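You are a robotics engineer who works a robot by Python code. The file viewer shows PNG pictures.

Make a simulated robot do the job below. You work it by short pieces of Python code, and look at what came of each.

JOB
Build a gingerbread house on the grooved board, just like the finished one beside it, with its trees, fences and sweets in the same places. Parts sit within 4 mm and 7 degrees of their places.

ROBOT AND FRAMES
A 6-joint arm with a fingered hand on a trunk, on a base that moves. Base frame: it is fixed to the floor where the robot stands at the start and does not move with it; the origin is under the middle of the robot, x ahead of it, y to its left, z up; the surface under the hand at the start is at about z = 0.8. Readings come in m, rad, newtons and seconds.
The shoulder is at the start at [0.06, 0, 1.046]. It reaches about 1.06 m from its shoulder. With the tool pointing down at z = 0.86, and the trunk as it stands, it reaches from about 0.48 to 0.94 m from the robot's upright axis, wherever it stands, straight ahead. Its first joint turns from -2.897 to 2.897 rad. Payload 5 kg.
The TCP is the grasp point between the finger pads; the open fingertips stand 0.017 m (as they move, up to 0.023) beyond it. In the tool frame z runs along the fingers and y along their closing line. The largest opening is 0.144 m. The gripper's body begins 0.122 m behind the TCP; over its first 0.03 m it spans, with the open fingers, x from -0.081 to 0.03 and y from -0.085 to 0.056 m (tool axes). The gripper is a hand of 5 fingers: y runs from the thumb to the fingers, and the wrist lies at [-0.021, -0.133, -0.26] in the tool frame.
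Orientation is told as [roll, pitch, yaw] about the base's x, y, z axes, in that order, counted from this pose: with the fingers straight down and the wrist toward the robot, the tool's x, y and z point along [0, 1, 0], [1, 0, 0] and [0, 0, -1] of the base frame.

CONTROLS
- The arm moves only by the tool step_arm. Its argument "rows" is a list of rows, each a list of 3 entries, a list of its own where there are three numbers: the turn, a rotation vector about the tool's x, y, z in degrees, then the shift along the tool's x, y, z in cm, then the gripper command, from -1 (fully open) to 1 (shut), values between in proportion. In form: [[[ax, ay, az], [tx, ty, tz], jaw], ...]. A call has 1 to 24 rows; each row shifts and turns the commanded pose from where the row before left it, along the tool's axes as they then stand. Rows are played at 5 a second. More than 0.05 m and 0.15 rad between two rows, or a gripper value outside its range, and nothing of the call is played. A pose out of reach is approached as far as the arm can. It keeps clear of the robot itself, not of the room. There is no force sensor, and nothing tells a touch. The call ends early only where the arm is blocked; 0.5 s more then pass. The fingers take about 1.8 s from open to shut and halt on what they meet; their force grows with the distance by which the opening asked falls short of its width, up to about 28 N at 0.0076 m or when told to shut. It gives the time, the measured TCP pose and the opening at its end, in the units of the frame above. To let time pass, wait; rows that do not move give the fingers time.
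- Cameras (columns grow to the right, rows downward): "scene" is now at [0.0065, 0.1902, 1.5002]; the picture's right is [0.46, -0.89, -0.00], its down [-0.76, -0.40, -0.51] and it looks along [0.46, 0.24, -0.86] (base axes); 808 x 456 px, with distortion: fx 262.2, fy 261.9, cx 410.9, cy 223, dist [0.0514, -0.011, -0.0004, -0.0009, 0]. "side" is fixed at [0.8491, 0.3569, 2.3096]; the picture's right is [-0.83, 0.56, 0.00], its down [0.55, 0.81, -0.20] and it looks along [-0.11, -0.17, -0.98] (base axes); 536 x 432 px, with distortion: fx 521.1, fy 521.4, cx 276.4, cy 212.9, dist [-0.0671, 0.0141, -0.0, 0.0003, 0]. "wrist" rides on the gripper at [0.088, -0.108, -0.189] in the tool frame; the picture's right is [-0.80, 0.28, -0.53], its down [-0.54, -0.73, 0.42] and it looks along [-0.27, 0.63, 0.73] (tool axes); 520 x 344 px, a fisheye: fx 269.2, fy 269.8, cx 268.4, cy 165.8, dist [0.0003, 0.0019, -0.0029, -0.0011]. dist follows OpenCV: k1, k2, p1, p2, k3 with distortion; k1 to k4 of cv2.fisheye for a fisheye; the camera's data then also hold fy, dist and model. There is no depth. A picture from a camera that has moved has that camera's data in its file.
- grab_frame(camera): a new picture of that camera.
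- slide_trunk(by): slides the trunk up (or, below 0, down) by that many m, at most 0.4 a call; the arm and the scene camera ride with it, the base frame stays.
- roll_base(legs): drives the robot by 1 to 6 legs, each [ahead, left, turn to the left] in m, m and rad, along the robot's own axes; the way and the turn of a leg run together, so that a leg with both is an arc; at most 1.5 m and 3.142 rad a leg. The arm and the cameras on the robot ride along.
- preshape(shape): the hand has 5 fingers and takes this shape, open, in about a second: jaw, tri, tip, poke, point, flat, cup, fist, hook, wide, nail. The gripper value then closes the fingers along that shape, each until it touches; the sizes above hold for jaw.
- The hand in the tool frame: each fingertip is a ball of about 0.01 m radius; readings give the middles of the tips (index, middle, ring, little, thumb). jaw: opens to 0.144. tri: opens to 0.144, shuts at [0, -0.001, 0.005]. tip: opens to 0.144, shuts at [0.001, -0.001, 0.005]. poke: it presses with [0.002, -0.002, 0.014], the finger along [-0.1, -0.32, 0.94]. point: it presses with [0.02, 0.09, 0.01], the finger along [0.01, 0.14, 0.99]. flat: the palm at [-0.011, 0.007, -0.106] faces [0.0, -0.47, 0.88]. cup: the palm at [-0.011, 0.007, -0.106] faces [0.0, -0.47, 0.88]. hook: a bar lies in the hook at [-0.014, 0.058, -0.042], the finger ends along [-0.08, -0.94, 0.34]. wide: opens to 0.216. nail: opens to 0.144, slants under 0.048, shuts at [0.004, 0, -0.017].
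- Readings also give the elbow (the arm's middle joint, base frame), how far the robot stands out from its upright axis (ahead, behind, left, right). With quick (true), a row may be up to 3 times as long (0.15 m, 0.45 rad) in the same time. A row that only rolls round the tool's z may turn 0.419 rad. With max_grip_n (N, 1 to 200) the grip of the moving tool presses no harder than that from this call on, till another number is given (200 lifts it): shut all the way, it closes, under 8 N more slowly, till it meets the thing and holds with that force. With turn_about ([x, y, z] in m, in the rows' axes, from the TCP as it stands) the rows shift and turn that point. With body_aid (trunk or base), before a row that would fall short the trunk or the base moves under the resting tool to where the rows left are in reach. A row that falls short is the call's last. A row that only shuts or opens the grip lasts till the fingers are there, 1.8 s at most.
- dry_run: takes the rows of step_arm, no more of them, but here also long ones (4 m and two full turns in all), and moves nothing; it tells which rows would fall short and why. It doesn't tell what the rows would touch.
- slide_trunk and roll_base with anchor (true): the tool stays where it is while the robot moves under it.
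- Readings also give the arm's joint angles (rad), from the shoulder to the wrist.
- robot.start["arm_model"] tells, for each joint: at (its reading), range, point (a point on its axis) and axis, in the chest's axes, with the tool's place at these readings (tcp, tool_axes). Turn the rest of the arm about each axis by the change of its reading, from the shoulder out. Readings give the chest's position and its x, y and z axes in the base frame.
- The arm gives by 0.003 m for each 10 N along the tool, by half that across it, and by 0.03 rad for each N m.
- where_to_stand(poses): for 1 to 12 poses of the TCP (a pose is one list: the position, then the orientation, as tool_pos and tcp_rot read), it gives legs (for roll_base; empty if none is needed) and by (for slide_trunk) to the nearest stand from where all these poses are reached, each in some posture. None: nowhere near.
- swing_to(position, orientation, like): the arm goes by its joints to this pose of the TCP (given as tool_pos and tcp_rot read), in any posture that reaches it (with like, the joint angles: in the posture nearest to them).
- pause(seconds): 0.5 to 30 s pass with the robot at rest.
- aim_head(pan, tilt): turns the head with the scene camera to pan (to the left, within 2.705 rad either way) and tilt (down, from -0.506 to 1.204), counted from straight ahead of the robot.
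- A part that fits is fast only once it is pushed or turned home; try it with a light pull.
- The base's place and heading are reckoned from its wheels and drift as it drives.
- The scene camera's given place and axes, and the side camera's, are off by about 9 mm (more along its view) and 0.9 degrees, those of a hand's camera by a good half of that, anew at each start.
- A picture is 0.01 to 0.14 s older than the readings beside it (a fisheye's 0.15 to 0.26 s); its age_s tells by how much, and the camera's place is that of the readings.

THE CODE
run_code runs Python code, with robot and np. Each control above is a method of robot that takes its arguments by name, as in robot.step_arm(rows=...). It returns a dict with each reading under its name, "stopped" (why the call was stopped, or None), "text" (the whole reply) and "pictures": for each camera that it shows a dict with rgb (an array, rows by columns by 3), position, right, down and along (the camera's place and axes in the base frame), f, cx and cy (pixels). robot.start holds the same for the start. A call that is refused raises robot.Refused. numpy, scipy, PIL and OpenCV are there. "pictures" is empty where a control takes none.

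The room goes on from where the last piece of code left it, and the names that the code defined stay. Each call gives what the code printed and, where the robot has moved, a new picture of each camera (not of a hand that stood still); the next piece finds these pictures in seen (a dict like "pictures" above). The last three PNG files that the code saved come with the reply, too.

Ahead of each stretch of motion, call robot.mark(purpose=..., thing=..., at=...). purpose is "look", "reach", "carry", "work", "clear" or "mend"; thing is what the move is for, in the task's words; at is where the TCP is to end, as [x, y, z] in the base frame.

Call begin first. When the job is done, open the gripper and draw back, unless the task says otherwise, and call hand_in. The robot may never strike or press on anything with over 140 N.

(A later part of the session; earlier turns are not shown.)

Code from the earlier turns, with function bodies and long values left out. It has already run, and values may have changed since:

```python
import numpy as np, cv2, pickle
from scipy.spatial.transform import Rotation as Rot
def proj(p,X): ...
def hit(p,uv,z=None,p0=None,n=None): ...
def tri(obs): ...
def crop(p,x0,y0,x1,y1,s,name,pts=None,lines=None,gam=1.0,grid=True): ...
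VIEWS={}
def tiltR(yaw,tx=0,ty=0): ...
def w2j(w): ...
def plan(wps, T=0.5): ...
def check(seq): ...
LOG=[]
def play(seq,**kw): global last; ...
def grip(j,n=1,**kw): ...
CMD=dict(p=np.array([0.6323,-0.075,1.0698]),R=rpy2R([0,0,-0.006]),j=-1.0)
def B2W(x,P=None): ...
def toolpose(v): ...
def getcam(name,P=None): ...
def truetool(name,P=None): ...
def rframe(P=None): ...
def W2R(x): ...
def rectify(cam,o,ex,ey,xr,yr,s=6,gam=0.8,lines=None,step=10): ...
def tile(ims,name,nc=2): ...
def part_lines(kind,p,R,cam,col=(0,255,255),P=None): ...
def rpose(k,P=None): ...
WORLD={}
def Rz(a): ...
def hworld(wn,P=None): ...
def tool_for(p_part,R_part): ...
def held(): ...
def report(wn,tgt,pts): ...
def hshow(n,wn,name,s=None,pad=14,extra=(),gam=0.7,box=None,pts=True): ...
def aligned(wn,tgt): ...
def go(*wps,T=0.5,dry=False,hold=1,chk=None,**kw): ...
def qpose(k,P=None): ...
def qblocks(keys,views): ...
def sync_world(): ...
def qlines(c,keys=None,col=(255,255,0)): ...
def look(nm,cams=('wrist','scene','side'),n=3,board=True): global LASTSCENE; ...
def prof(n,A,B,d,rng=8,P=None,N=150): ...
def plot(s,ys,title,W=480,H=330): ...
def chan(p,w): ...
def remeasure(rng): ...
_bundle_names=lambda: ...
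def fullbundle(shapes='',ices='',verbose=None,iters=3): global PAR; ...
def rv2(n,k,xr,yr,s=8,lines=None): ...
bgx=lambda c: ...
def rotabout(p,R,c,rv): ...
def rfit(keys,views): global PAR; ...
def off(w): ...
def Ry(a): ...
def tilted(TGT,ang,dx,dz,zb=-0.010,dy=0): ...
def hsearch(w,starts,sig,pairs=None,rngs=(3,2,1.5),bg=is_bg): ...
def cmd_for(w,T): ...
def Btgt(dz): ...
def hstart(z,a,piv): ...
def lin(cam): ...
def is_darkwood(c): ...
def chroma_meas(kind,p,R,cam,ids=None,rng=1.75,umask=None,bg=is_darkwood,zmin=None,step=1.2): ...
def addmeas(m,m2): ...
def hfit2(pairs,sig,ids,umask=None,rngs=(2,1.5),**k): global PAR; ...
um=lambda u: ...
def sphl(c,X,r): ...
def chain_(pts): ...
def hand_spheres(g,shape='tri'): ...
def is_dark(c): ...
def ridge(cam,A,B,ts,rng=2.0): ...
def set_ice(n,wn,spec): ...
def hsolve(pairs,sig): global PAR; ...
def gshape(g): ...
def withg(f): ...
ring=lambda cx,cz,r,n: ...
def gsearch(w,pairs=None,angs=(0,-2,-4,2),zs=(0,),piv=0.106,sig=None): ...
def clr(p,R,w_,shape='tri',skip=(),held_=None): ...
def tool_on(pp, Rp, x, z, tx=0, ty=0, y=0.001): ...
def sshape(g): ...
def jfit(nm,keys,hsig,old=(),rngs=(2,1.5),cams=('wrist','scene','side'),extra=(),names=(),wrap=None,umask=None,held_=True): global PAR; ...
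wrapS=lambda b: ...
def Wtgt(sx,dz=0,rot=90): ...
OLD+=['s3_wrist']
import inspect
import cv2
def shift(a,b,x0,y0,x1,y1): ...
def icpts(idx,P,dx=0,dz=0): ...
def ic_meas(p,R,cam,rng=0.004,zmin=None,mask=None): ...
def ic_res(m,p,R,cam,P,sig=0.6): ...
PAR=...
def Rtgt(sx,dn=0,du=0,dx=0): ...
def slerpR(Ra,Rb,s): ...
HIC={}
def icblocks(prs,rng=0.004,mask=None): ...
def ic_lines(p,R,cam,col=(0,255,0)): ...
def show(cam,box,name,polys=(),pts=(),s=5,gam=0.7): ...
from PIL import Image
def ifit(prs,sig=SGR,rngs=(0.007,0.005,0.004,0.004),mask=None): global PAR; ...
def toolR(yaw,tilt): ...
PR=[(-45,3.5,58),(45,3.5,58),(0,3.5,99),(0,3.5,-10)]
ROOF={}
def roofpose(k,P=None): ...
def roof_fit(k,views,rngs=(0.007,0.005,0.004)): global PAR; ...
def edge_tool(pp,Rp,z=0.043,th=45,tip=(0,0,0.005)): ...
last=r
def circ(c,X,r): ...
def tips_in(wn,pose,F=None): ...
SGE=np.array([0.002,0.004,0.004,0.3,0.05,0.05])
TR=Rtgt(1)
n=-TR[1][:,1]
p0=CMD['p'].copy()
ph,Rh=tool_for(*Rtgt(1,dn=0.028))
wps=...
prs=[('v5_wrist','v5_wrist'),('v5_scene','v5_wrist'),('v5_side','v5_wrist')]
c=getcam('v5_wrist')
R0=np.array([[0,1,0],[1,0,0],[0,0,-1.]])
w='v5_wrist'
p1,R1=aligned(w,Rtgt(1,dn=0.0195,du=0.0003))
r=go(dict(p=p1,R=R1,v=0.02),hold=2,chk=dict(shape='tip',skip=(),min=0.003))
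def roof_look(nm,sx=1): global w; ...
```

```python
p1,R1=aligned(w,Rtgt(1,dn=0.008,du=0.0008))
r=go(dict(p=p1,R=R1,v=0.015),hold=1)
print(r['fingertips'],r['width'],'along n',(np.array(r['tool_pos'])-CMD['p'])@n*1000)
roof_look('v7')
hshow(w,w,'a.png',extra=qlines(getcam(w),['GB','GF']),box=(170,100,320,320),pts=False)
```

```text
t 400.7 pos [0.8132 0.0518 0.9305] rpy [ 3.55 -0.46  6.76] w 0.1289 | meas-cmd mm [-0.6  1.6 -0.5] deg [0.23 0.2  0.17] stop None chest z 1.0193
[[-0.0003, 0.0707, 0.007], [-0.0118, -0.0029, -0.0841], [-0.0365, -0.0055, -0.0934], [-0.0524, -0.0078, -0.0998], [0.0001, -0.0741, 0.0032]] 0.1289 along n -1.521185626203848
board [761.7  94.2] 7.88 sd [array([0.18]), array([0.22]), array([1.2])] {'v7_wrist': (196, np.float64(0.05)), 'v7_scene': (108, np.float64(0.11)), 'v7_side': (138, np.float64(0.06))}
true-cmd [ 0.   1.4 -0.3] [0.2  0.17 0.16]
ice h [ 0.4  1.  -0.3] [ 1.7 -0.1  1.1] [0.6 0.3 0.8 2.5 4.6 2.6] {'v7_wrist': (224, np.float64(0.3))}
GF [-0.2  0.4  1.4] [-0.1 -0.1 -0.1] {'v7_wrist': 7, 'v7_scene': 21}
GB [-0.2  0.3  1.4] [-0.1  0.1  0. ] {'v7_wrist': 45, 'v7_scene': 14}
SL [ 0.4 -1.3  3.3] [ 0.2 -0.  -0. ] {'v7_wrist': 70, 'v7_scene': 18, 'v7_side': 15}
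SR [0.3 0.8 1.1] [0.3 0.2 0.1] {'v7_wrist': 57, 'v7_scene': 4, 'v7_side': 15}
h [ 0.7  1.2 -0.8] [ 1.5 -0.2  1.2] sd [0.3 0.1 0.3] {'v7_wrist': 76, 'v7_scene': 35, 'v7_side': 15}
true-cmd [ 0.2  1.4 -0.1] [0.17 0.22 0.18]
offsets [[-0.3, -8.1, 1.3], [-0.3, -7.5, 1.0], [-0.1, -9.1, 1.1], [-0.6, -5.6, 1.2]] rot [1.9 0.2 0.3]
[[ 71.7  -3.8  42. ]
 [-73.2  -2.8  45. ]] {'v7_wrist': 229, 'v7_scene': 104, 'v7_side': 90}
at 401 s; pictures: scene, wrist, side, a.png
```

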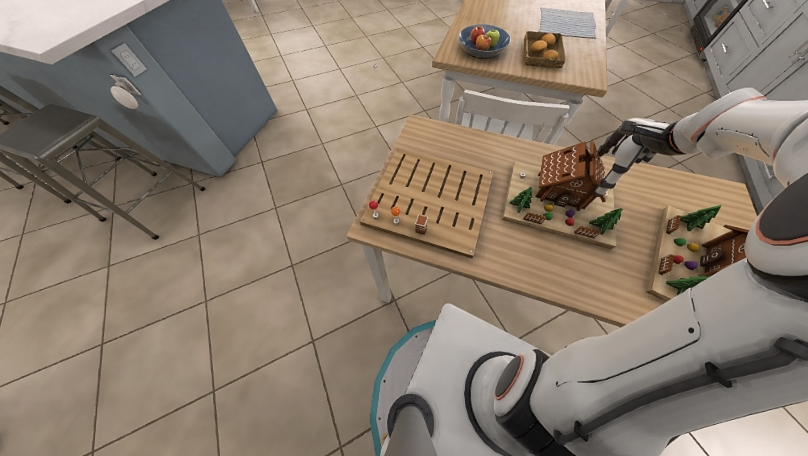

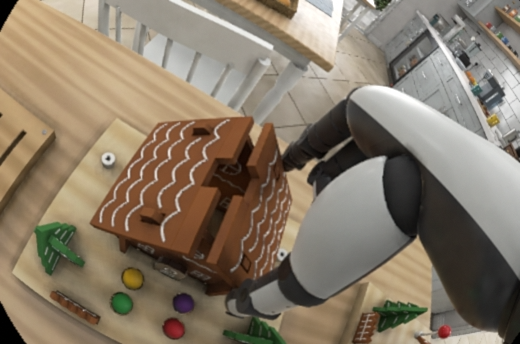

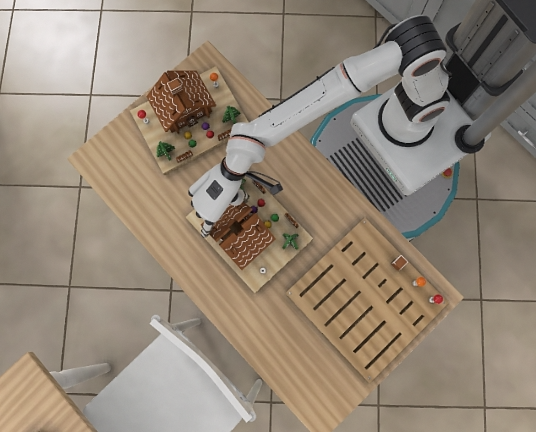

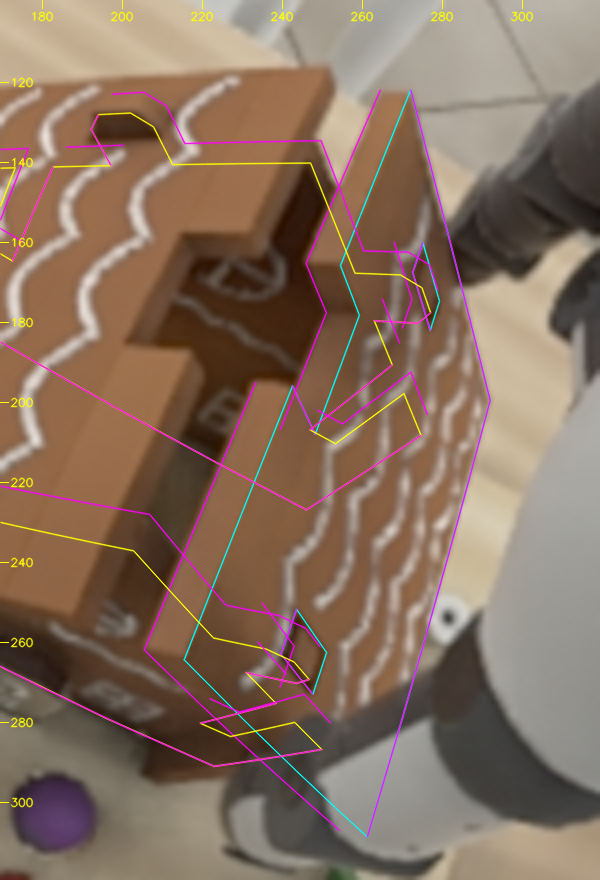

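```python
p1=CMD['p']-n*0.0062-Rtgt(1)[1][:,2]*0.0008
r=go(dict(p=p1,v=0.015),hold=1)
print(r['fingertips'],r['width'],'along n',(np.array(r['tool_pos'])-CMD['p'])@n*1000)
p0=CMD['p'].copy();R_=CMD['R']
robot.mark(purpose='clear',thing='roof',at=(p0+[0,0,0.085]).tolist())
seq=[(p0,R_,w2j(x)) for x in (0.126,0.135,0.144,0.144)]
sv=dict(CMD);CMD.update(j=-1)
s2=plan([dict(p=p0+n*0.015+[0,0,0.012],v=0.05),dict(p=p0+n*0.01+[0,0,0.085],v=0.12)]);CMD.update(sv)
print(check(seq+s2))
r=play(seq+s2+[s2[-1]])
look('v8',board=True)
ROOF['R']=Rtgt(1);PAR['rf_R']=np.array([0,-0.0015,0.0005,0,0,0])
roof_fit('R',['v8_wrist','v8_scene','v8_side']);roof_fit('L',['v8_wrist','v8_scene','v8_side'])
WORLD['RR']=('Rf',*roofpose('R'));WORLD['RL']=('Rf',*roofpose('L'))
c=getcam('v8_wrist');crop(c,110,130,310,330,4.5,'a.png',lines=part_lines('Rf',*roofpose('L'),c)+part_lines('Rf',*roofpose('R'),c),gam=0.7)
```

```text
t 402.0 pos [0.8131 0.0544 0.9267] rpy [ 3.55 -0.52  6.76] w 0.1289 | meas-cmd mm [-0.2  0.4  0.7] deg [0.24 0.15 0.17] stop None chest z 1.0193
[[-0.0003, 0.0707, 0.007], [-0.0118, -0.0029, -0.0841], [-0.0365, -0.0055, -0.0934], [-0.0524, -0.0078, -0.0998], [0.0001, -0.0741, 0.0032]] 0.1289 along n 0.16058647673806933
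{'n': 12, 'err': np.float64(0.0), 'sv': np.float64(0.064), 'dq': np.float64(0.05), 'q': array([ 0.21,  0.15,  0.  ,  1.74,  0.19,  0.79, -0.75])}
t 406.0 pos [0.8137 0.0474 1.0179] rpy [ 3.5  -0.57  6.76] w 0.1399 | meas-cmd mm [-0.5  0.5 -0.2] deg [0.19 0.08 0.17] stop None chest z 1.0192
board [761.8  94. ] 7.92 sd [array([0.18]), array([0.23]), array([1.19])] {'v8_wrist': (206, np.float64(0.07)), 'v8_scene': (116, np.float64(0.11)), 'v8_side': (142, np.float64(0.08))}
true-cmd [-0.6 -0.   0.4] [0.16 0.07 0.11]
R [-1.6 -1.1  1. ] [ 0.3 -0.1  0.1] {'v8_wrist': (284, np.float64(0.28)), 'v8_scene': (159, np.float64(0.21)), 'v8_side': (255, np.float64(0.16))}
L [ 0.2 -0.7  0.3] [0.2 0.  0.2] {'v8_wrist': (299, np.float64(0.29)), 'v8_scene': (292, np.float64(0.2)), 'v8_side': (293, np.float64(0.17))}
at 406 s; pictures: scene, wrist, side, a.png
```

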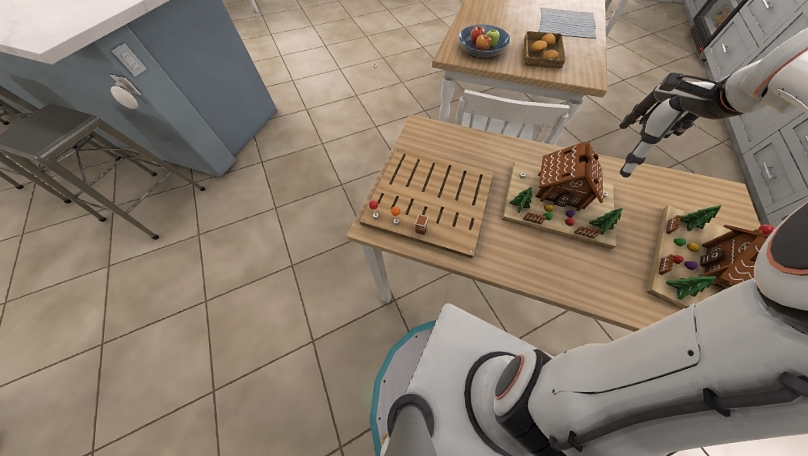

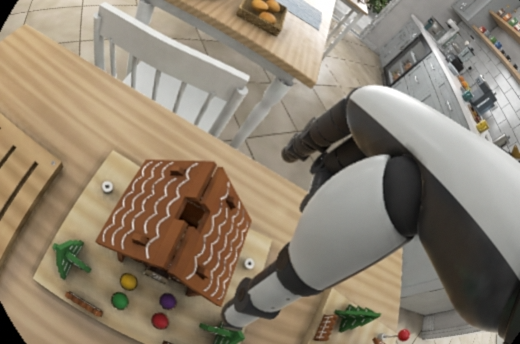

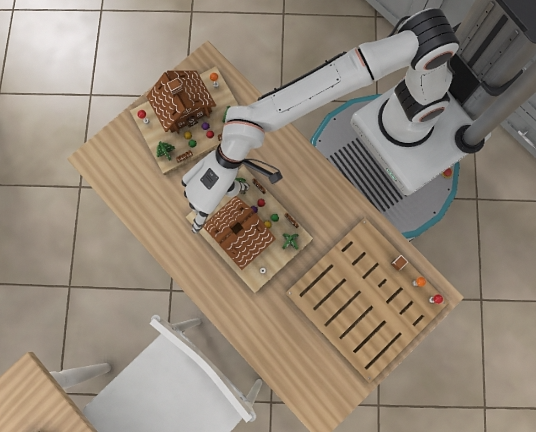

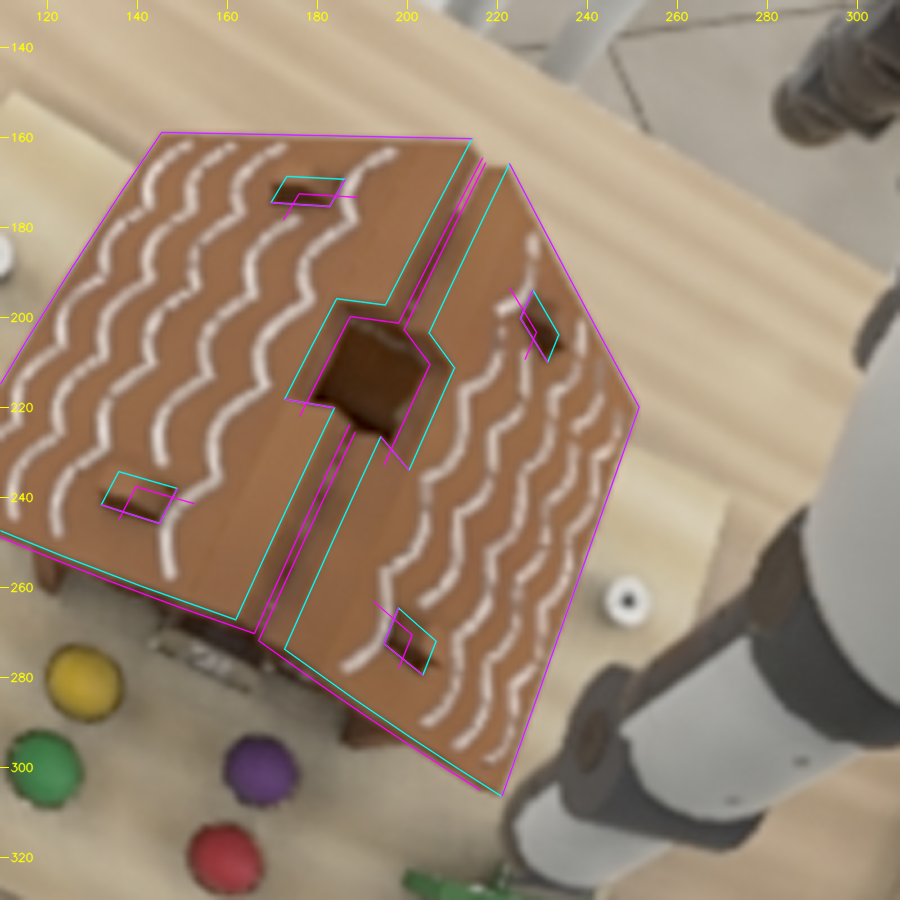

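```python
print(list(VIEWS.keys()));print(WORLD['chim'],WORLD['lolO'],WORLD['lolR'],WORLD['sL'],WORLD['sR'],WORLD['model'])
def R2W(a,b,z=0):
    pp,Rp=rpose('R1') if False else (None,None)
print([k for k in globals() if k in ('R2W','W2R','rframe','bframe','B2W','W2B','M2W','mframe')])
Xc=np.array(WORLD['chim'][1]) if len(np.shape(WORLD['chim'][1]))==1 else None
print(Xc)
L=[]
for n_ in VIEWS:
    if 'wrist' in n_ and 'rgb' in VIEWS[n_]:
        c=getcam(n_);X=np.array([Xc[0],Xc[1],0.85]);d=X-c['position'];u=proj(c,X[None])[0]
        if d@c['along']>0 and 15<u[0]<505 and 15<u[1]<330: L.append((round(np.linalg.norm(d),3),n_,u.round()))
L.sort();print(L[:40])
```

```text
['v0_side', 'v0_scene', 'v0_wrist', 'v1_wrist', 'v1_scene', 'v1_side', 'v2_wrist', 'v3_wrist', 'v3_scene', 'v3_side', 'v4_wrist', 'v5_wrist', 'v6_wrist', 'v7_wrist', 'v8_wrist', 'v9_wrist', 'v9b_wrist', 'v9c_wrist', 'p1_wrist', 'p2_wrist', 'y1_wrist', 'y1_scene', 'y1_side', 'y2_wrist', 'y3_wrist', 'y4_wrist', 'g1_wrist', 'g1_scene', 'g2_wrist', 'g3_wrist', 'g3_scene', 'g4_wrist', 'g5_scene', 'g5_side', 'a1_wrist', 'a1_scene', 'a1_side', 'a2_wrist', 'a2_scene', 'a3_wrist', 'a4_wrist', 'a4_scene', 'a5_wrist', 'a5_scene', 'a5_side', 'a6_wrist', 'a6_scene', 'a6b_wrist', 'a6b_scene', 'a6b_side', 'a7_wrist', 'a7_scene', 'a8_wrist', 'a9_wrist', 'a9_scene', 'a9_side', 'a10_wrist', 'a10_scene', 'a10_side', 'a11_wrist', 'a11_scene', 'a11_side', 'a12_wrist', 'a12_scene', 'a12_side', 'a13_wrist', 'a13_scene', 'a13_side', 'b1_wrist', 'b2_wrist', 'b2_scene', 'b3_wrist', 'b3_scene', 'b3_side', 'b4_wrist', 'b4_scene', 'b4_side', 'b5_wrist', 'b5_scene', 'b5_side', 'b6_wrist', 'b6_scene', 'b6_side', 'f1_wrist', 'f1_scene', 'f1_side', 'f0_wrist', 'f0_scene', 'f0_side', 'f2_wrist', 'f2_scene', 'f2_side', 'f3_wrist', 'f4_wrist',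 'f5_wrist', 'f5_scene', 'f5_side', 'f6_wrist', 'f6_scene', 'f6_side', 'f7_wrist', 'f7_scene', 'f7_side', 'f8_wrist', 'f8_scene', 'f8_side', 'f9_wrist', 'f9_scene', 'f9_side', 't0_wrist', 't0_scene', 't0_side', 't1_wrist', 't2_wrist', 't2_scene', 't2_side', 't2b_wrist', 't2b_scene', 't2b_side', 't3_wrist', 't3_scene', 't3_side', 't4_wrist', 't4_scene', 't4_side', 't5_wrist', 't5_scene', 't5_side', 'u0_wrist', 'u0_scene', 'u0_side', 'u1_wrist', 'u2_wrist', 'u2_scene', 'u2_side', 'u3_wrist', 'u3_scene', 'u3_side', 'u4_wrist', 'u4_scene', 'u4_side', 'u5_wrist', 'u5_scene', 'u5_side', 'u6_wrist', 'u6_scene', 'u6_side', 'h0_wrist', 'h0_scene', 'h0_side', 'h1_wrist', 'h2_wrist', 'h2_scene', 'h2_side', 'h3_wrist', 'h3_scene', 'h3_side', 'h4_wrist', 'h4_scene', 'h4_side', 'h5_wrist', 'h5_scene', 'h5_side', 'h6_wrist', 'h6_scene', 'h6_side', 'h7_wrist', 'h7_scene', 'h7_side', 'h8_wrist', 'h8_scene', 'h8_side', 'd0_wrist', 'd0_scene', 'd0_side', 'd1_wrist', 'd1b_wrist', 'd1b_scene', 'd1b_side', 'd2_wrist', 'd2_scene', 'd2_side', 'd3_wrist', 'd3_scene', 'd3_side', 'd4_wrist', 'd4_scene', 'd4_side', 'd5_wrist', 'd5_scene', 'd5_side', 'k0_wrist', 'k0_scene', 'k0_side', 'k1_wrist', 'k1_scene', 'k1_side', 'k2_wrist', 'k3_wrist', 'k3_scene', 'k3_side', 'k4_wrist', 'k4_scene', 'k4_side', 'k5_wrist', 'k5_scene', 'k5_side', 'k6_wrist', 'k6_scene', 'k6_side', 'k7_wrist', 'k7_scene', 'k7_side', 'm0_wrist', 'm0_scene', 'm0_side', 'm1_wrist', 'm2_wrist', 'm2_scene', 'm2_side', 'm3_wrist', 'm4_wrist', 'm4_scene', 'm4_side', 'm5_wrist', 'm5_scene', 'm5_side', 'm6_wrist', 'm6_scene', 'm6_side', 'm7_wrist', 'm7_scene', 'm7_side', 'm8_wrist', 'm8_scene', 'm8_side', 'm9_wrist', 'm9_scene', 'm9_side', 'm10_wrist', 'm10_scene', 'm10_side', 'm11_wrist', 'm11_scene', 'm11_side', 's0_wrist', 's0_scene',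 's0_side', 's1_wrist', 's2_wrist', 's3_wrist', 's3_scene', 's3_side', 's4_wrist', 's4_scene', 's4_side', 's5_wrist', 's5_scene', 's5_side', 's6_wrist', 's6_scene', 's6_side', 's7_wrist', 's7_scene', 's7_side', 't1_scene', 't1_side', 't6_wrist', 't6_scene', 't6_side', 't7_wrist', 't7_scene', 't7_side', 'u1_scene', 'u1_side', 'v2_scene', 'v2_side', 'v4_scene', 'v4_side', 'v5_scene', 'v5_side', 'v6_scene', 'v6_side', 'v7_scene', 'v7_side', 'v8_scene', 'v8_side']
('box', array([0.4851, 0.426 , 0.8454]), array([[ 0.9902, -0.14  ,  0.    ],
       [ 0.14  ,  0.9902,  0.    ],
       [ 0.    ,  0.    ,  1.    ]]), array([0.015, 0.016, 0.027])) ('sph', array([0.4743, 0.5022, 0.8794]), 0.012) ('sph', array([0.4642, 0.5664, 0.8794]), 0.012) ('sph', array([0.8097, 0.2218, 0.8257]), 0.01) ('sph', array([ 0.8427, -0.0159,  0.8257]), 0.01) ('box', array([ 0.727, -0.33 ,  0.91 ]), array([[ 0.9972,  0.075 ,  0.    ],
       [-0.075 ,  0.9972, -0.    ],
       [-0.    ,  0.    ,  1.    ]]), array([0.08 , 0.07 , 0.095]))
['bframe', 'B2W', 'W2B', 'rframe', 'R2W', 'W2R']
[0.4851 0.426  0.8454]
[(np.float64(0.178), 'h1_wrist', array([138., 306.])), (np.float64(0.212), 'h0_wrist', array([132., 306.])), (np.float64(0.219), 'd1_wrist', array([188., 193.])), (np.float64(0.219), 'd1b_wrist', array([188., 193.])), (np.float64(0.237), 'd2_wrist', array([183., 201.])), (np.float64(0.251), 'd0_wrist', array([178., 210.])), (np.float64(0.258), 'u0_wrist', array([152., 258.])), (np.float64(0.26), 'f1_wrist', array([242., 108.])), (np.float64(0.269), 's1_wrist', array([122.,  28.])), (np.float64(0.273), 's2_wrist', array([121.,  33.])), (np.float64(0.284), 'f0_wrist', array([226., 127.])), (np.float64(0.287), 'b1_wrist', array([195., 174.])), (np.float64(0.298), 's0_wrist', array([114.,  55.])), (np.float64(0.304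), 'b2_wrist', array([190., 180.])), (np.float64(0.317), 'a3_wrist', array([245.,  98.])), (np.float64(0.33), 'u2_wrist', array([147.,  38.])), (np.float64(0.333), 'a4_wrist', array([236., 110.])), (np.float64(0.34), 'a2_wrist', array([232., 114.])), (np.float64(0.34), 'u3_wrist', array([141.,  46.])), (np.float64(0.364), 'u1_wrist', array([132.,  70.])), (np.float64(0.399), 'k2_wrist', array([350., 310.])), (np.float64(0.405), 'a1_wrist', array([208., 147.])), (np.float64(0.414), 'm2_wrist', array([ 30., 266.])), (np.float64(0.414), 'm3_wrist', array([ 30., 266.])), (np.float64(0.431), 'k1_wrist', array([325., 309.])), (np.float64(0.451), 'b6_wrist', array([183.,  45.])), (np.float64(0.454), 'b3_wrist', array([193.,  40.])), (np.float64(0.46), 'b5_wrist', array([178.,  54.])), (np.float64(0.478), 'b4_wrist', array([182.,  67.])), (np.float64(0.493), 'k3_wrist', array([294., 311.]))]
at 406 s; pictures: none, as the robot has not moved
```

```python
ims=[]
for n_ in ['h1_wrist','d1_wrist','u0_wrist','f1_wrist','s1_wrist','b1_wrist','a3_wrist','u2_wrist','k2_wrist']:
    c=getcam(n_);X=np.array([0.4851,0.426,0.845]);u=proj(c,X[None])[0];d=np.linalg.norm(X-c['position']);h=int(0.042/d*270)
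    o=show(c,(u[0]-h,u[1]-h,u[0]+h,u[1]+h),None,s=200/h);o=cv2.resize(o,(400,400));cv2.putText(o,n_,(250,390),0,0.6,(0,255,255),2);ims.append(o)
Image.fromarray(np.vstack([np.hstack(ims[i:i+3]) for i in (0,3,6)])).save('a.png')
ims=[]
L=[]
for n_ in VIEWS:
    if 'rgb' in VIEWS[n_]:
        c=getcam(n_);X=np.array([0.727,-0.33,0.97]);d=X-c['position'];u=proj(c,X[None])[0];H,W=np.asarray(c['rgb']).shape[:2]
        if d@c['along']>0 and 10<u[0]<W-10 and 10<u[1]<H-10 and 'wrist' in n_: L.append((round(np.linalg.norm(d),3),n_,u.round()))
L.sort();print(L[:60])
```

```text
[(np.float64(0.45), 'f2_wrist', array([507., 300.])), (np.float64(0.454), 'f3_wrist', array([510., 294.])), (np.float64(0.463), 'f8_wrist', array([501., 297.])), (np.float64(0.464), 'f7_wrist', array([497., 298.])), (np.float64(0.465), 'f6_wrist', array([499., 298.])), (np.float64(0.472), 'f9_wrist', array([479., 301.])), (np.float64(0.486), 'u6_wrist', array([481.,  34.])), (np.float64(0.505), 'v0_wrist', array([344., 166.])), (np.float64(0.52), 'u4_wrist', array([508.,  13.])), (np.float64(0.579), 'y4_wrist', array([505., 187.])), (np.float64(0.583), 'y3_wrist', array([502., 188.])), (np.float64(0.597), 'h8_wrist', array([509., 284.])), (np.float64(0.908), 'k1_wrist', array([354.,  14.])), (np.float64(0.926), 'k3_wrist', array([338.,  30.]))]
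at 406 s; pictures: a.png
```

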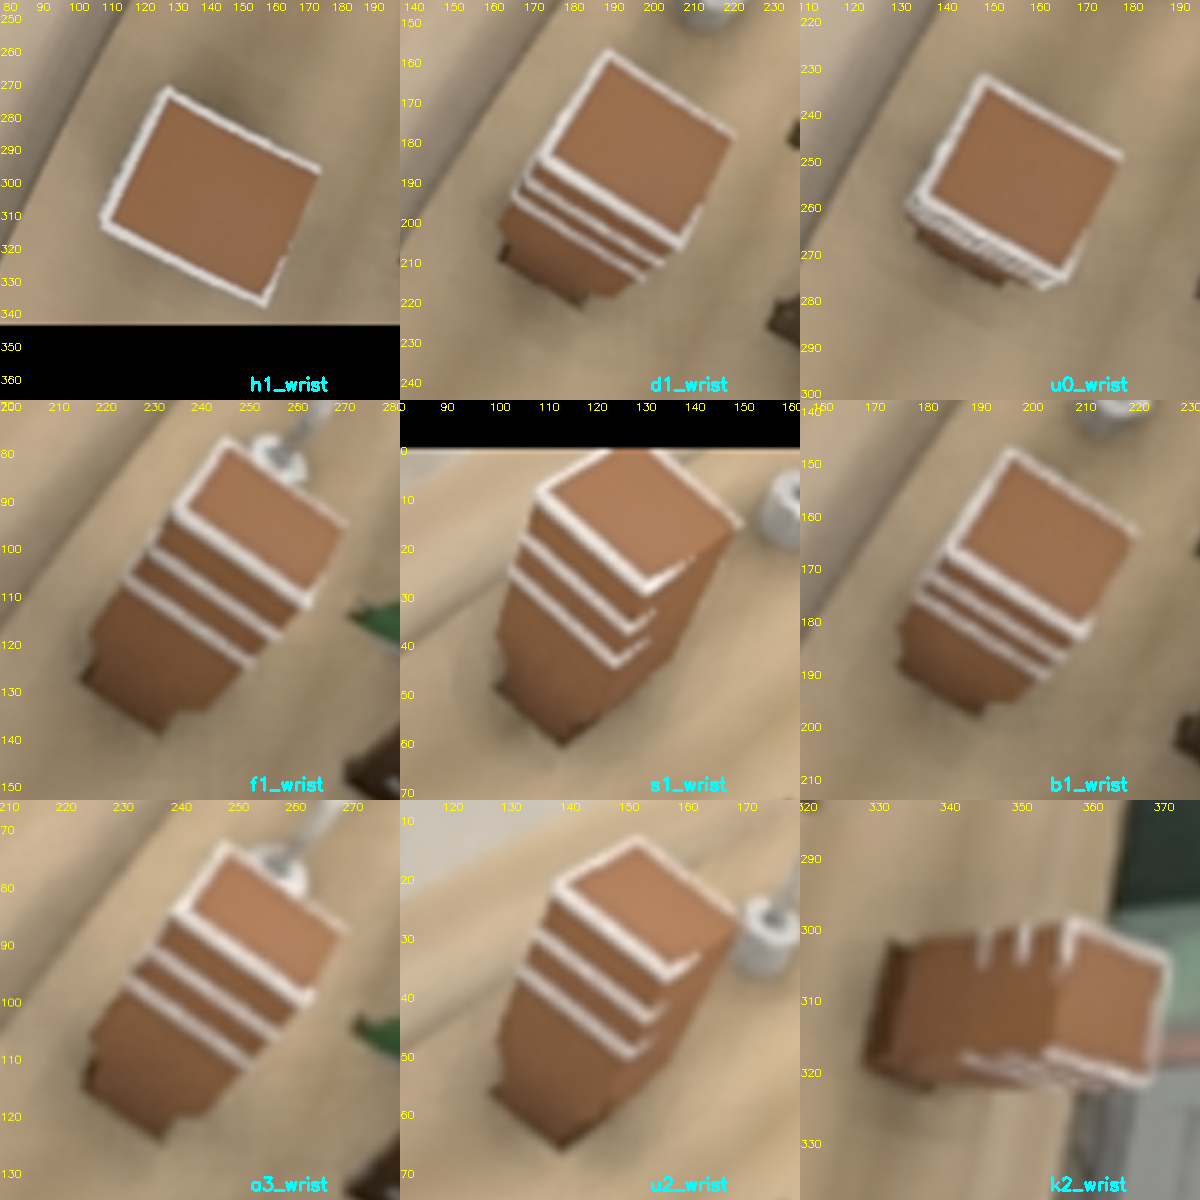

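```python
ims=[]
for n_,X in [('u6_wrist',None),('v0_wrist',None),('f9_wrist',None),('f7_wrist',None),('y3_wrist',None),('v8_side',None),('u6_side',None),('t1_scene',None),('v0_scene',None)]:
    c=getcam(n_);X=np.array([0.727,-0.33,0.975]);u=proj(c,X[None])[0];d=np.linalg.norm(X-c['position']);f=c['f'];h=int(0.06/d*f)
    o=show(c,(u[0]-h,u[1]-h,u[0]+h,u[1]+h),None,s=200/h);o=cv2.resize(o,(400,400));cv2.putText(o,n_,(250,390),0,0.6,(0,255,255),2);ims.append(o)
Image.fromarray(np.vstack([np.hstack(ims[i:i+3]) for i in (0,3,6)])).save('a.png')
```

```text
at 406 s; pictures: a.png
```

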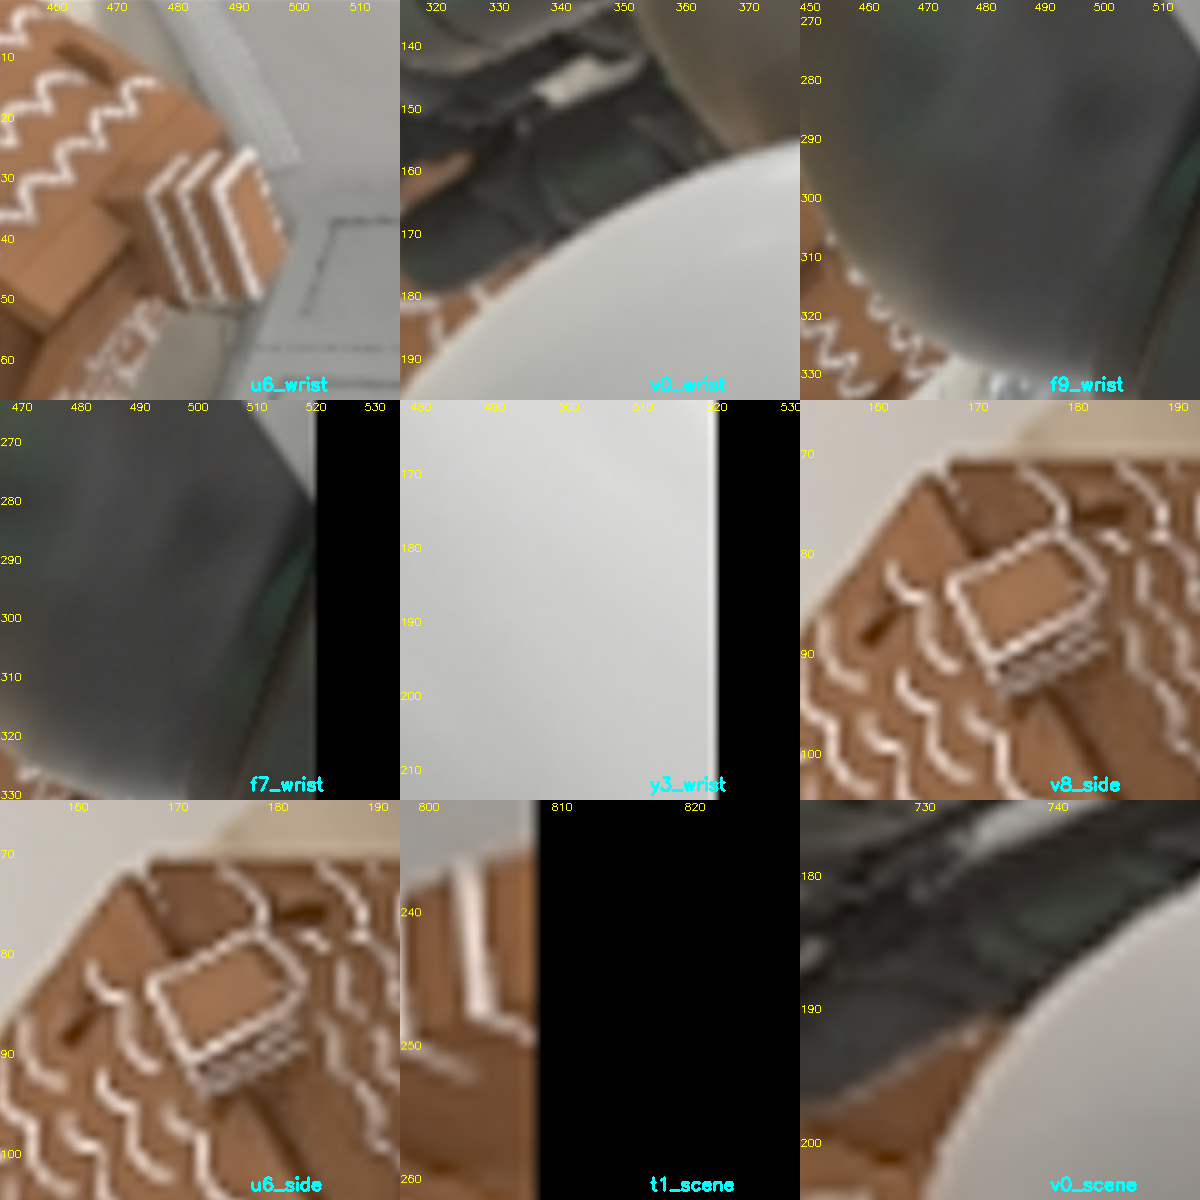

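```python
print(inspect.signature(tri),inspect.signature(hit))
obs={'A':{'h1_wrist':(107.8,313.3),'d1_wrist':(171.8,185.0),'u0_wrist':(133.6,256.8),'f1_wrist':(233.7,92.5),'b1_wrist':(183.5,165.5),'a3_wrist':(238.5,85.0),'u2_wrist':(137.5,21.3),'s1_wrist':(108.0,8.5)},
     'B':{'h1_wrist':(157.5,337.5),'d1_wrist':(207.0,206.5),'u0_wrist':(165.0,275.5),'f1_wrist':(262.5,111.8),'b1_wrist':(210.0,183.0),'a3_wrist':(262.5,100.5),'u2_wrist':(156.5,36.0),'s1_wrist':(130.0,28.0)},
     'C':{'h1_wrist':(173.5,296.3),'d1_wrist':(220.0,179.0),'u0_wrist':(177.5,249.3),'f1_wrist':(270.5,95.5),'b1_wrist':(219.5,163.0),'a3_wrist':(268.8,88.5),'u2_wrist':(168.0,28.0),'s1_wrist':(148.5,15.0)},
     'D':{'h1_wrist':(127.5,271.0),'d1_wrist':(188.5,157.3),'u0_wrist':(148.5,231.7),'f1_wrist':(244.8,77.7),'b1_wrist':(196.0,147.5),'a3_wrist':(247.5,73.0),'u2_wrist':(151.0,12.8)}}
from scipy.optimize import least_squares
def tri2(o,X0):
    f=lambda X:np.concatenate([proj(getcam(n_),X[None])[0]-u for n_,u in o.items()])
    s=least_squares(f,X0,loss='soft_l1',x_scale=0.001);return s.x,np.abs(s.fun).max()
CC={}
for k,o in obs.items():
    X,e=tri2(o,np.array([0.485,0.426,0.87]));CC[k]=X;print(k,(np.array(W2R(X))*1000).round(1),round(e,1))
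rp,Rr_=rframe(PAR);print(rp,np.degrees(np.arctan2(Rr_[1,0],Rr_[0,0])))
```

```text
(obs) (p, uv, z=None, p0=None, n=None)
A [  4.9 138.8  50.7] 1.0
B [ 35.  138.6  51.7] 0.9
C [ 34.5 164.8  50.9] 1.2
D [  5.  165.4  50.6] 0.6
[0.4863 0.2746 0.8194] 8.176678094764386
at 406 s; pictures: none, as the robot has not moved
```

```python
o=np.array(R2W(0.0199,0.1388,0)) if True else None
print(o)
ims=[rectify(getcam(n_),o,Rr_[:,0],Rr_[:,2],(-25,25),(-10,60),s=8,step=5) for n_ in ['f1_wrist','a3_wrist','u2_wrist','s1_wrist','a2_wrist','u1_wrist']]
tile(ims,'a.png',nc=3)
o2=np.array(R2W(0.035,0.152,0))
ims=[rectify(getcam(n_),o2,Rr_[:,1],Rr_[:,2],(-25,25),(-10,60),s=8,step=5) for n_ in ['k2_wrist','k1_wrist','m2_wrist']]
tile(ims,'b.png',nc=3)
```

```text
None
Traceback (most recent call last):
  File "code210", line 3, in <module>
    ims=[rectify(getcam(n_),o,Rr_[:,0],Rr_[:,2],(-25,25),(-10,60),s=8,step=5) for n_ in ['f1_wrist','a3_wrist','u2_wrist','s1_wrist','a2_wrist','u1_wrist']]
         ~~~~~~~^^^^^^^^^^^^^^^^^^^^^^^^^^^^^^^^^^^^^^^^^^^^^^^^^^^^^^^^^^^^^
  File "code38", line 11, in rectify
    X=np.array(o)+XX.reshape(-1,1)*1e-3*np.array(ex)+YY.reshape(-1,1)*1e-3*np.array(ey)
      ~~~~~~~~~~~^~~~~~~~~~~~~~~~~~~~~~~~~~~~~~~~~~~
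TypeError: unsupported operand type(s) for +: 'NoneType' and 'float'
at 406 s; pictures: none, as the robot has not moved
```

```python
RW=lambda a,b,z=0:rp+Rr_@np.array([a,b,z])
o=RW(0.0199,0.139,0)
ims=[rectify(getcam(n_),o,Rr_[:,0],Rr_[:,2],(-25,25),(-10,60),s=8,step=5) for n_ in ['f1_wrist','a3_wrist','u2_wrist','s1_wrist','a2_wrist','u1_wrist']]
tile(ims,'a.png',nc=3)
o2=RW(0.035,0.152,0)
ims=[rectify(getcam(n_),o2,Rr_[:,1],Rr_[:,2],(-25,25),(-10,60),s=8,step=5) for n_ in ['k2_wrist','k1_wrist','m2_wrist']]
tile(ims,'b.png',nc=3)
```

```text
at 406 s; pictures: a.png, b.png
```

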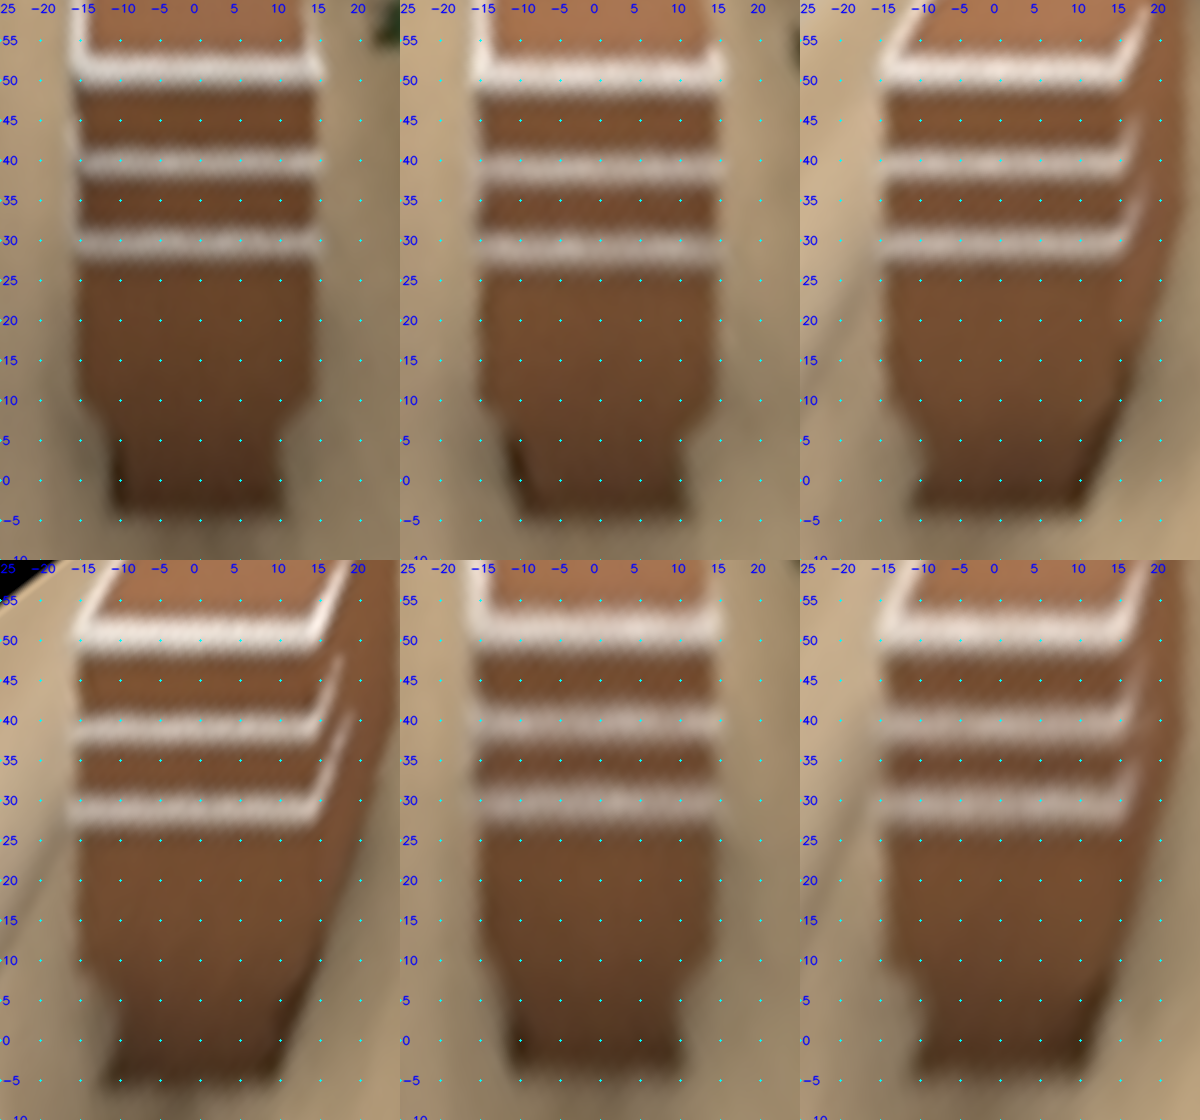

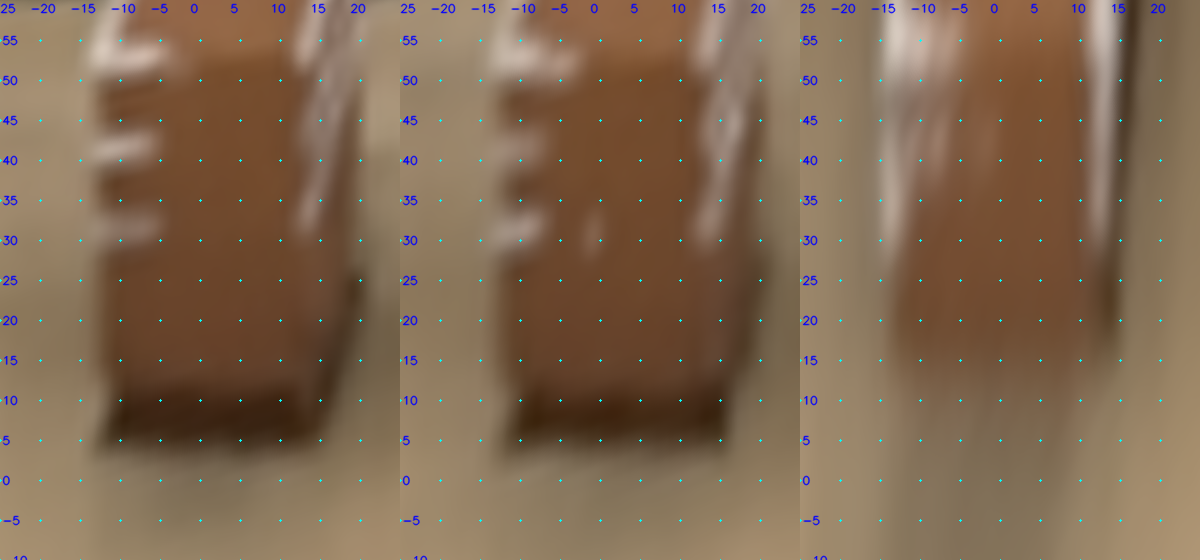

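```python
pc0=RW(0.0199,0.152,0);Rc0=Rr_.copy()
for tx in (0,-3):
  for ty in (0,-5):
    p,R=tool_on(pc0,Rc0,0.0,0.036,tx=tx,ty=ty,y=0.001);print(p,clr(p,R,0.040,'tri',('chim',)))
p,R=tool_on(pc0,Rc0,0.0,0.036,tx=0,ty=0,y=0.001)
seq=go(dict(p=np.array([0.66,0.25,1.0]),R=slerpR(CMD['R'],R,0.55),v=0.25,j=w2j(0.06)),dict(p=p+[0,0,0.04],R=R,v=0.2,j=w2j(0.04)),dict(p=p),dry=True,chk=dict(shape='tri',skip=('chim',)))
print(last['text'][-600:])
print([l for l in LOG[:40]][:3] if False else '')
```

```text
[0.4842 0.4289 0.8604] (np.float64(7.6), 'lolO', [-13, 48, -31])
[0.4838 0.4289 0.8604] (np.float64(6.8), 'lolO', [-13, 48, -31])
[0.4843 0.4287 0.8604] (np.float64(10.2), 'lolO', [-13, 48, -31])
[0.4838 0.4286 0.8604] (np.float64(9.6), 'lolO', [-13, 48, -31])
clear: [('lolO', np.float64(7.6), 16.5, [-13.0, 48.0, -31.0]), ('RL', np.float64(38.7), 2.5, [-13.0, 70.0, 5.0]), ('RR', np.float64(39.4), 2.5, [-13.0, 70.0, 5.0]), ('GB', np.float64(44.7), 2.5, [-13.0, 70.0, 5.0])]
{'n': 17, 'err': np.float64(0.0), 'sv': np.float64(0.089), 'dq': np.float64(0.15), 'q': array([-0.56,  0.04,  0.  ,  2.28,  0.68,  0.89, -2.06])}
hape: tip
fingertips: [[-0.0001, 0.0807, 0.0039], [-0.0118, -0.0044, -0.0676], [-0.035, -0.0096, -0.0797], [-0.0521, -0.0125, -0.0877], [0.0004, -0.0827, 0.0029]]
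joint angles: [0.211, 0.147, 0.0, 1.735, 0.194, 0.794, -0.757]
elbow: [0.2892, 0.0816, 1.3643]
joints allow a turn about the tool's z of: [2.443, -1.745]
trunk travel left (down, up): [-0.43, 0.16]
robot x, y, heading: [0.1408, 0.1001, -0.01]
stands out: [0.768, 0.319, 0.319, 0.319]
chest position: [0.1419, 0.0999, 1.0192]
chest axes: [[1.0, -0.0054, -0.001], [0.0054, 1.0, -0.0002], [0.001, 0.0002, 1.0]]
head pan, tilt: [0.478, 1.03]
at 406 s; pictures: none, as the robot has not moved
```

```python
GC=dict(x=0.0,z=0.040,tx=-2,ty=0,y=0.001)
p,R=tool_on(pc0,Rc0,**GC)
robot.mark(purpose='reach',thing='chimney',at=p.tolist())
r=robot.preshape(shape='tri');last=r;CMD['j']=-1
r=go(dict(p=np.array([0.66,0.25,1.005]),R=slerpR(CMD['R'],R,0.55),v=0.25,j=w2j(0.06)),dict(p=p+[0.01,-0.01,0.07],R=R,v=0.22,j=w2j(0.038)),dict(p=p+[0,0,0.032],R=R,v=0.1,j=w2j(0.038)),hold=2,chk=dict(shape='tri',skip=(),min=0.005))
print(r['fingertips'])
look('c1',board=True)
def chim_lines(p,R,c,zb=-0.012):
    a,t,b=0.015,0.013,0.009
    prof=np.array([(-a,0.051),(a,0.051),(a,0.010),(b,0.010),(b,zb),(-b,zb),(-b,0.010),(-a,0.010),(-a,0.051)])
    L=[]
    for s,col in ((-1,(0,255,0)),(1,(255,0,255))):
        L.append((proj(c,np.c_[prof[:,0],s*t*np.ones(len(prof)),prof[:,1]]@R.T+p),col))
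    for x in (-a,a): L.append((proj(c,np.array([(x,-t,0.051),(x,t,0.051)])@R.T+p),(0,255,0)))
    return L
c=getcam('c1_wrist');show(c,(170,170,310,310),'a.png',chim_lines(pc0,Rc0,c),s=6);
```

```text
clear: [('chim', np.float64(9.5), 16.5, [0.0, -30.0, 5.0]), ('lolO', np.float64(26.1), 16.5, [-13.0, 34.0, -6.0]), ('RL', np.float64(40.2), 2.5, [-13.0, 70.0, 5.0]), ('RR', np.float64(40.9), 2.5, [-13.0, 70.0, 5.0])]
t 412.2 pos [0.4844 0.4272 0.897 ] rpy [-0.06 -1.89 98.32] w 0.0378 | meas-cmd mm [ 0.1 -1.5  0.6] deg [-0.1  -0.07  0.14] stop None chest z 1.0197
[[0.0117, 0.0292, 0.0063], [-0.0128, 0.029, 0.005], [-0.035, -0.0096, -0.0797], [-0.0521, -0.0125, -0.0877], [-0.0004, -0.0296, 0.0043]]
board [761.8  94.1] 7.89 sd [array([0.17]), array([0.19]), array([1.49])] {'c1_wrist': (0, np.float64(nan)), 'c1_scene': (75, np.float64(0.11)), 'c1_side': (199, np.float64(0.07))}
true-cmd [ 0.6 -1.1 -0.3] [-0.06 -0.08  0.19]
at 412 s; pictures: scene, wrist, side, a.png
```

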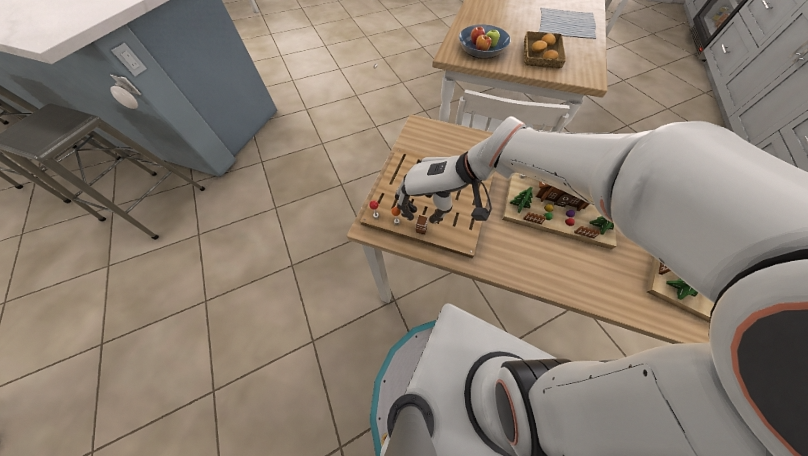

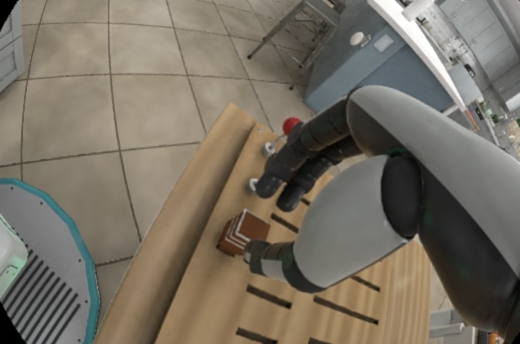

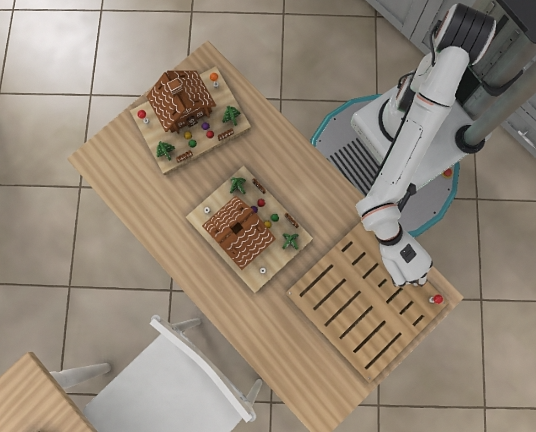

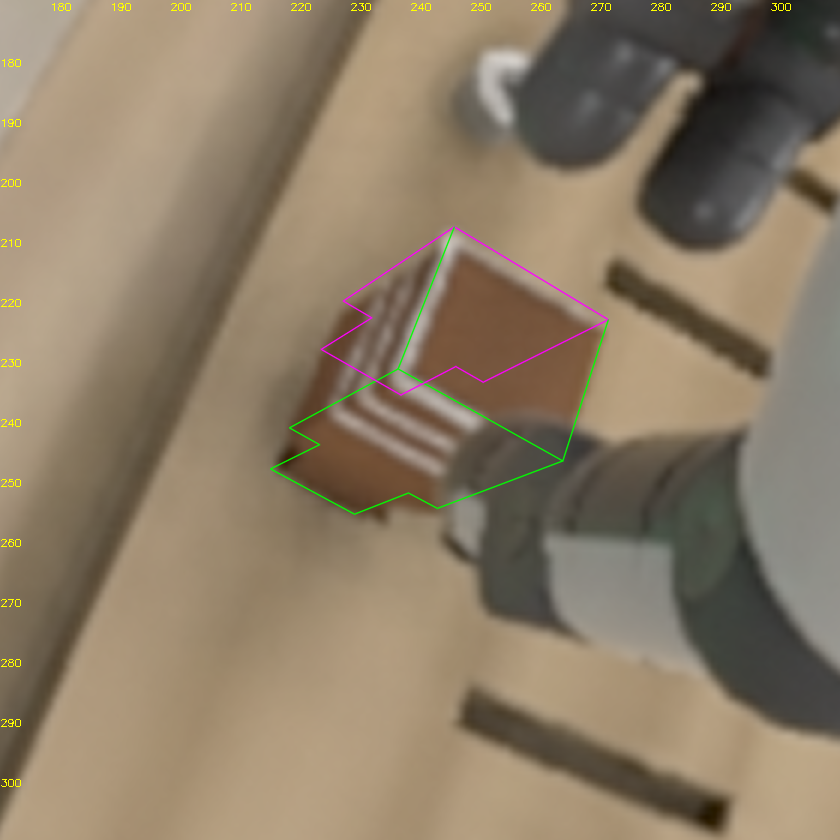

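```python
r=go(dict(p=p+[-0.0004,0.0002,0],R=R,v=0.06),hold=1,chk=dict(shape='tri',skip=('chim',),min=0.004))
r=grip(1.0,n=2,max_grip_n=10);print(r['fingertips'])
look('c2',board=False)
robot.mark(purpose='carry',thing='chimney',at=(np.array(B2W(0,0.045,0))+[0,0,0.165]).tolist() if False else [0.7557,0.1387,0.985])
r=go(dict(p=CMD['p']+[0,0,0.014],v=0.025),dict(p=CMD['p']+[0,0,0.04],v=0.06),hold=2);print(r['fingertips'])
look('c3',board=False)
pt,Rt=truetool('c2_wrist');hp=Rt.T@(pc0-pt);hR=Rt.T@Rc0
c=getcam('c2_wrist');show(c,(190,170,310,290),'a.png',chim_lines(pc0,Rc0,c),s=7)
pt,Rt=truetool('c3_wrist');c=getcam('c3_wrist');show(c,(190,170,310,290),'b.png',s=7)
c=getcam('c3_scene');show(c,(400,185,445,240),'c.png',chim_lines(pt+Rt@hp,Rt@hR,c),s=16);
```

```text
clear: [('lolO', np.float64(11.4), 5.5, [-13.0, 47.0, -31.0]), ('lolR', np.float64(68.9), 6.0, [-13.0, 54.0, -45.0]), ('BL', np.float64(232.2), 5.5, [-48.0, -60.0, -160.0]), ('AL', np.float64(235.4), 5.5, [-48.0, -60.0, -160.0])]
t 413.7 pos [0.4838 0.4282 0.8636] rpy [ 0.06 -1.78 98.32] w 0.0378 | meas-cmd mm [-0.1 -0.7 -0.8] deg [-0.23  0.02  0.14] stop None chest z 1.0198
t 415.4 pos [0.4838 0.4282 0.8637] rpy [-0.06 -1.89 98.32] w 0.0243 | meas-cmd mm [-0.1 -0.7 -0.7] deg [-0.1  -0.07  0.14] stop None chest z 1.0197
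[[0.0122, 0.0216, 0.0049], [-0.0119, 0.0213, 0.005], [-0.0346, -0.0083, -0.0882], [-0.0503, -0.0105, -0.0956], [-0.0006, -0.0223, 0.0043]]
true-cmd [ 0.2 -0.8 -0.1] [-0.1  -0.08  0.14]
t 417.6 pos [0.4855 0.4293 0.9028] rpy [-0.06 -1.89 98.32] w 0.0243 | meas-cmd mm [ 1.6  0.4 -1.6] deg [-0.1  -0.07  0.14] stop None chest z 1.0198
[[0.0122, 0.0216, 0.0049], [-0.0119, 0.0213, 0.005], [-0.0349, -0.007, -0.0928], [-0.0519, -0.0077, -0.0999], [-0.0006, -0.0223, 0.0043]]
true-cmd [ 1.9  0.1 -1.7] [-0.13 -0.06  0.13]
at 418 s; pictures: scene, wrist, side, a.png, b.png, c.png
```

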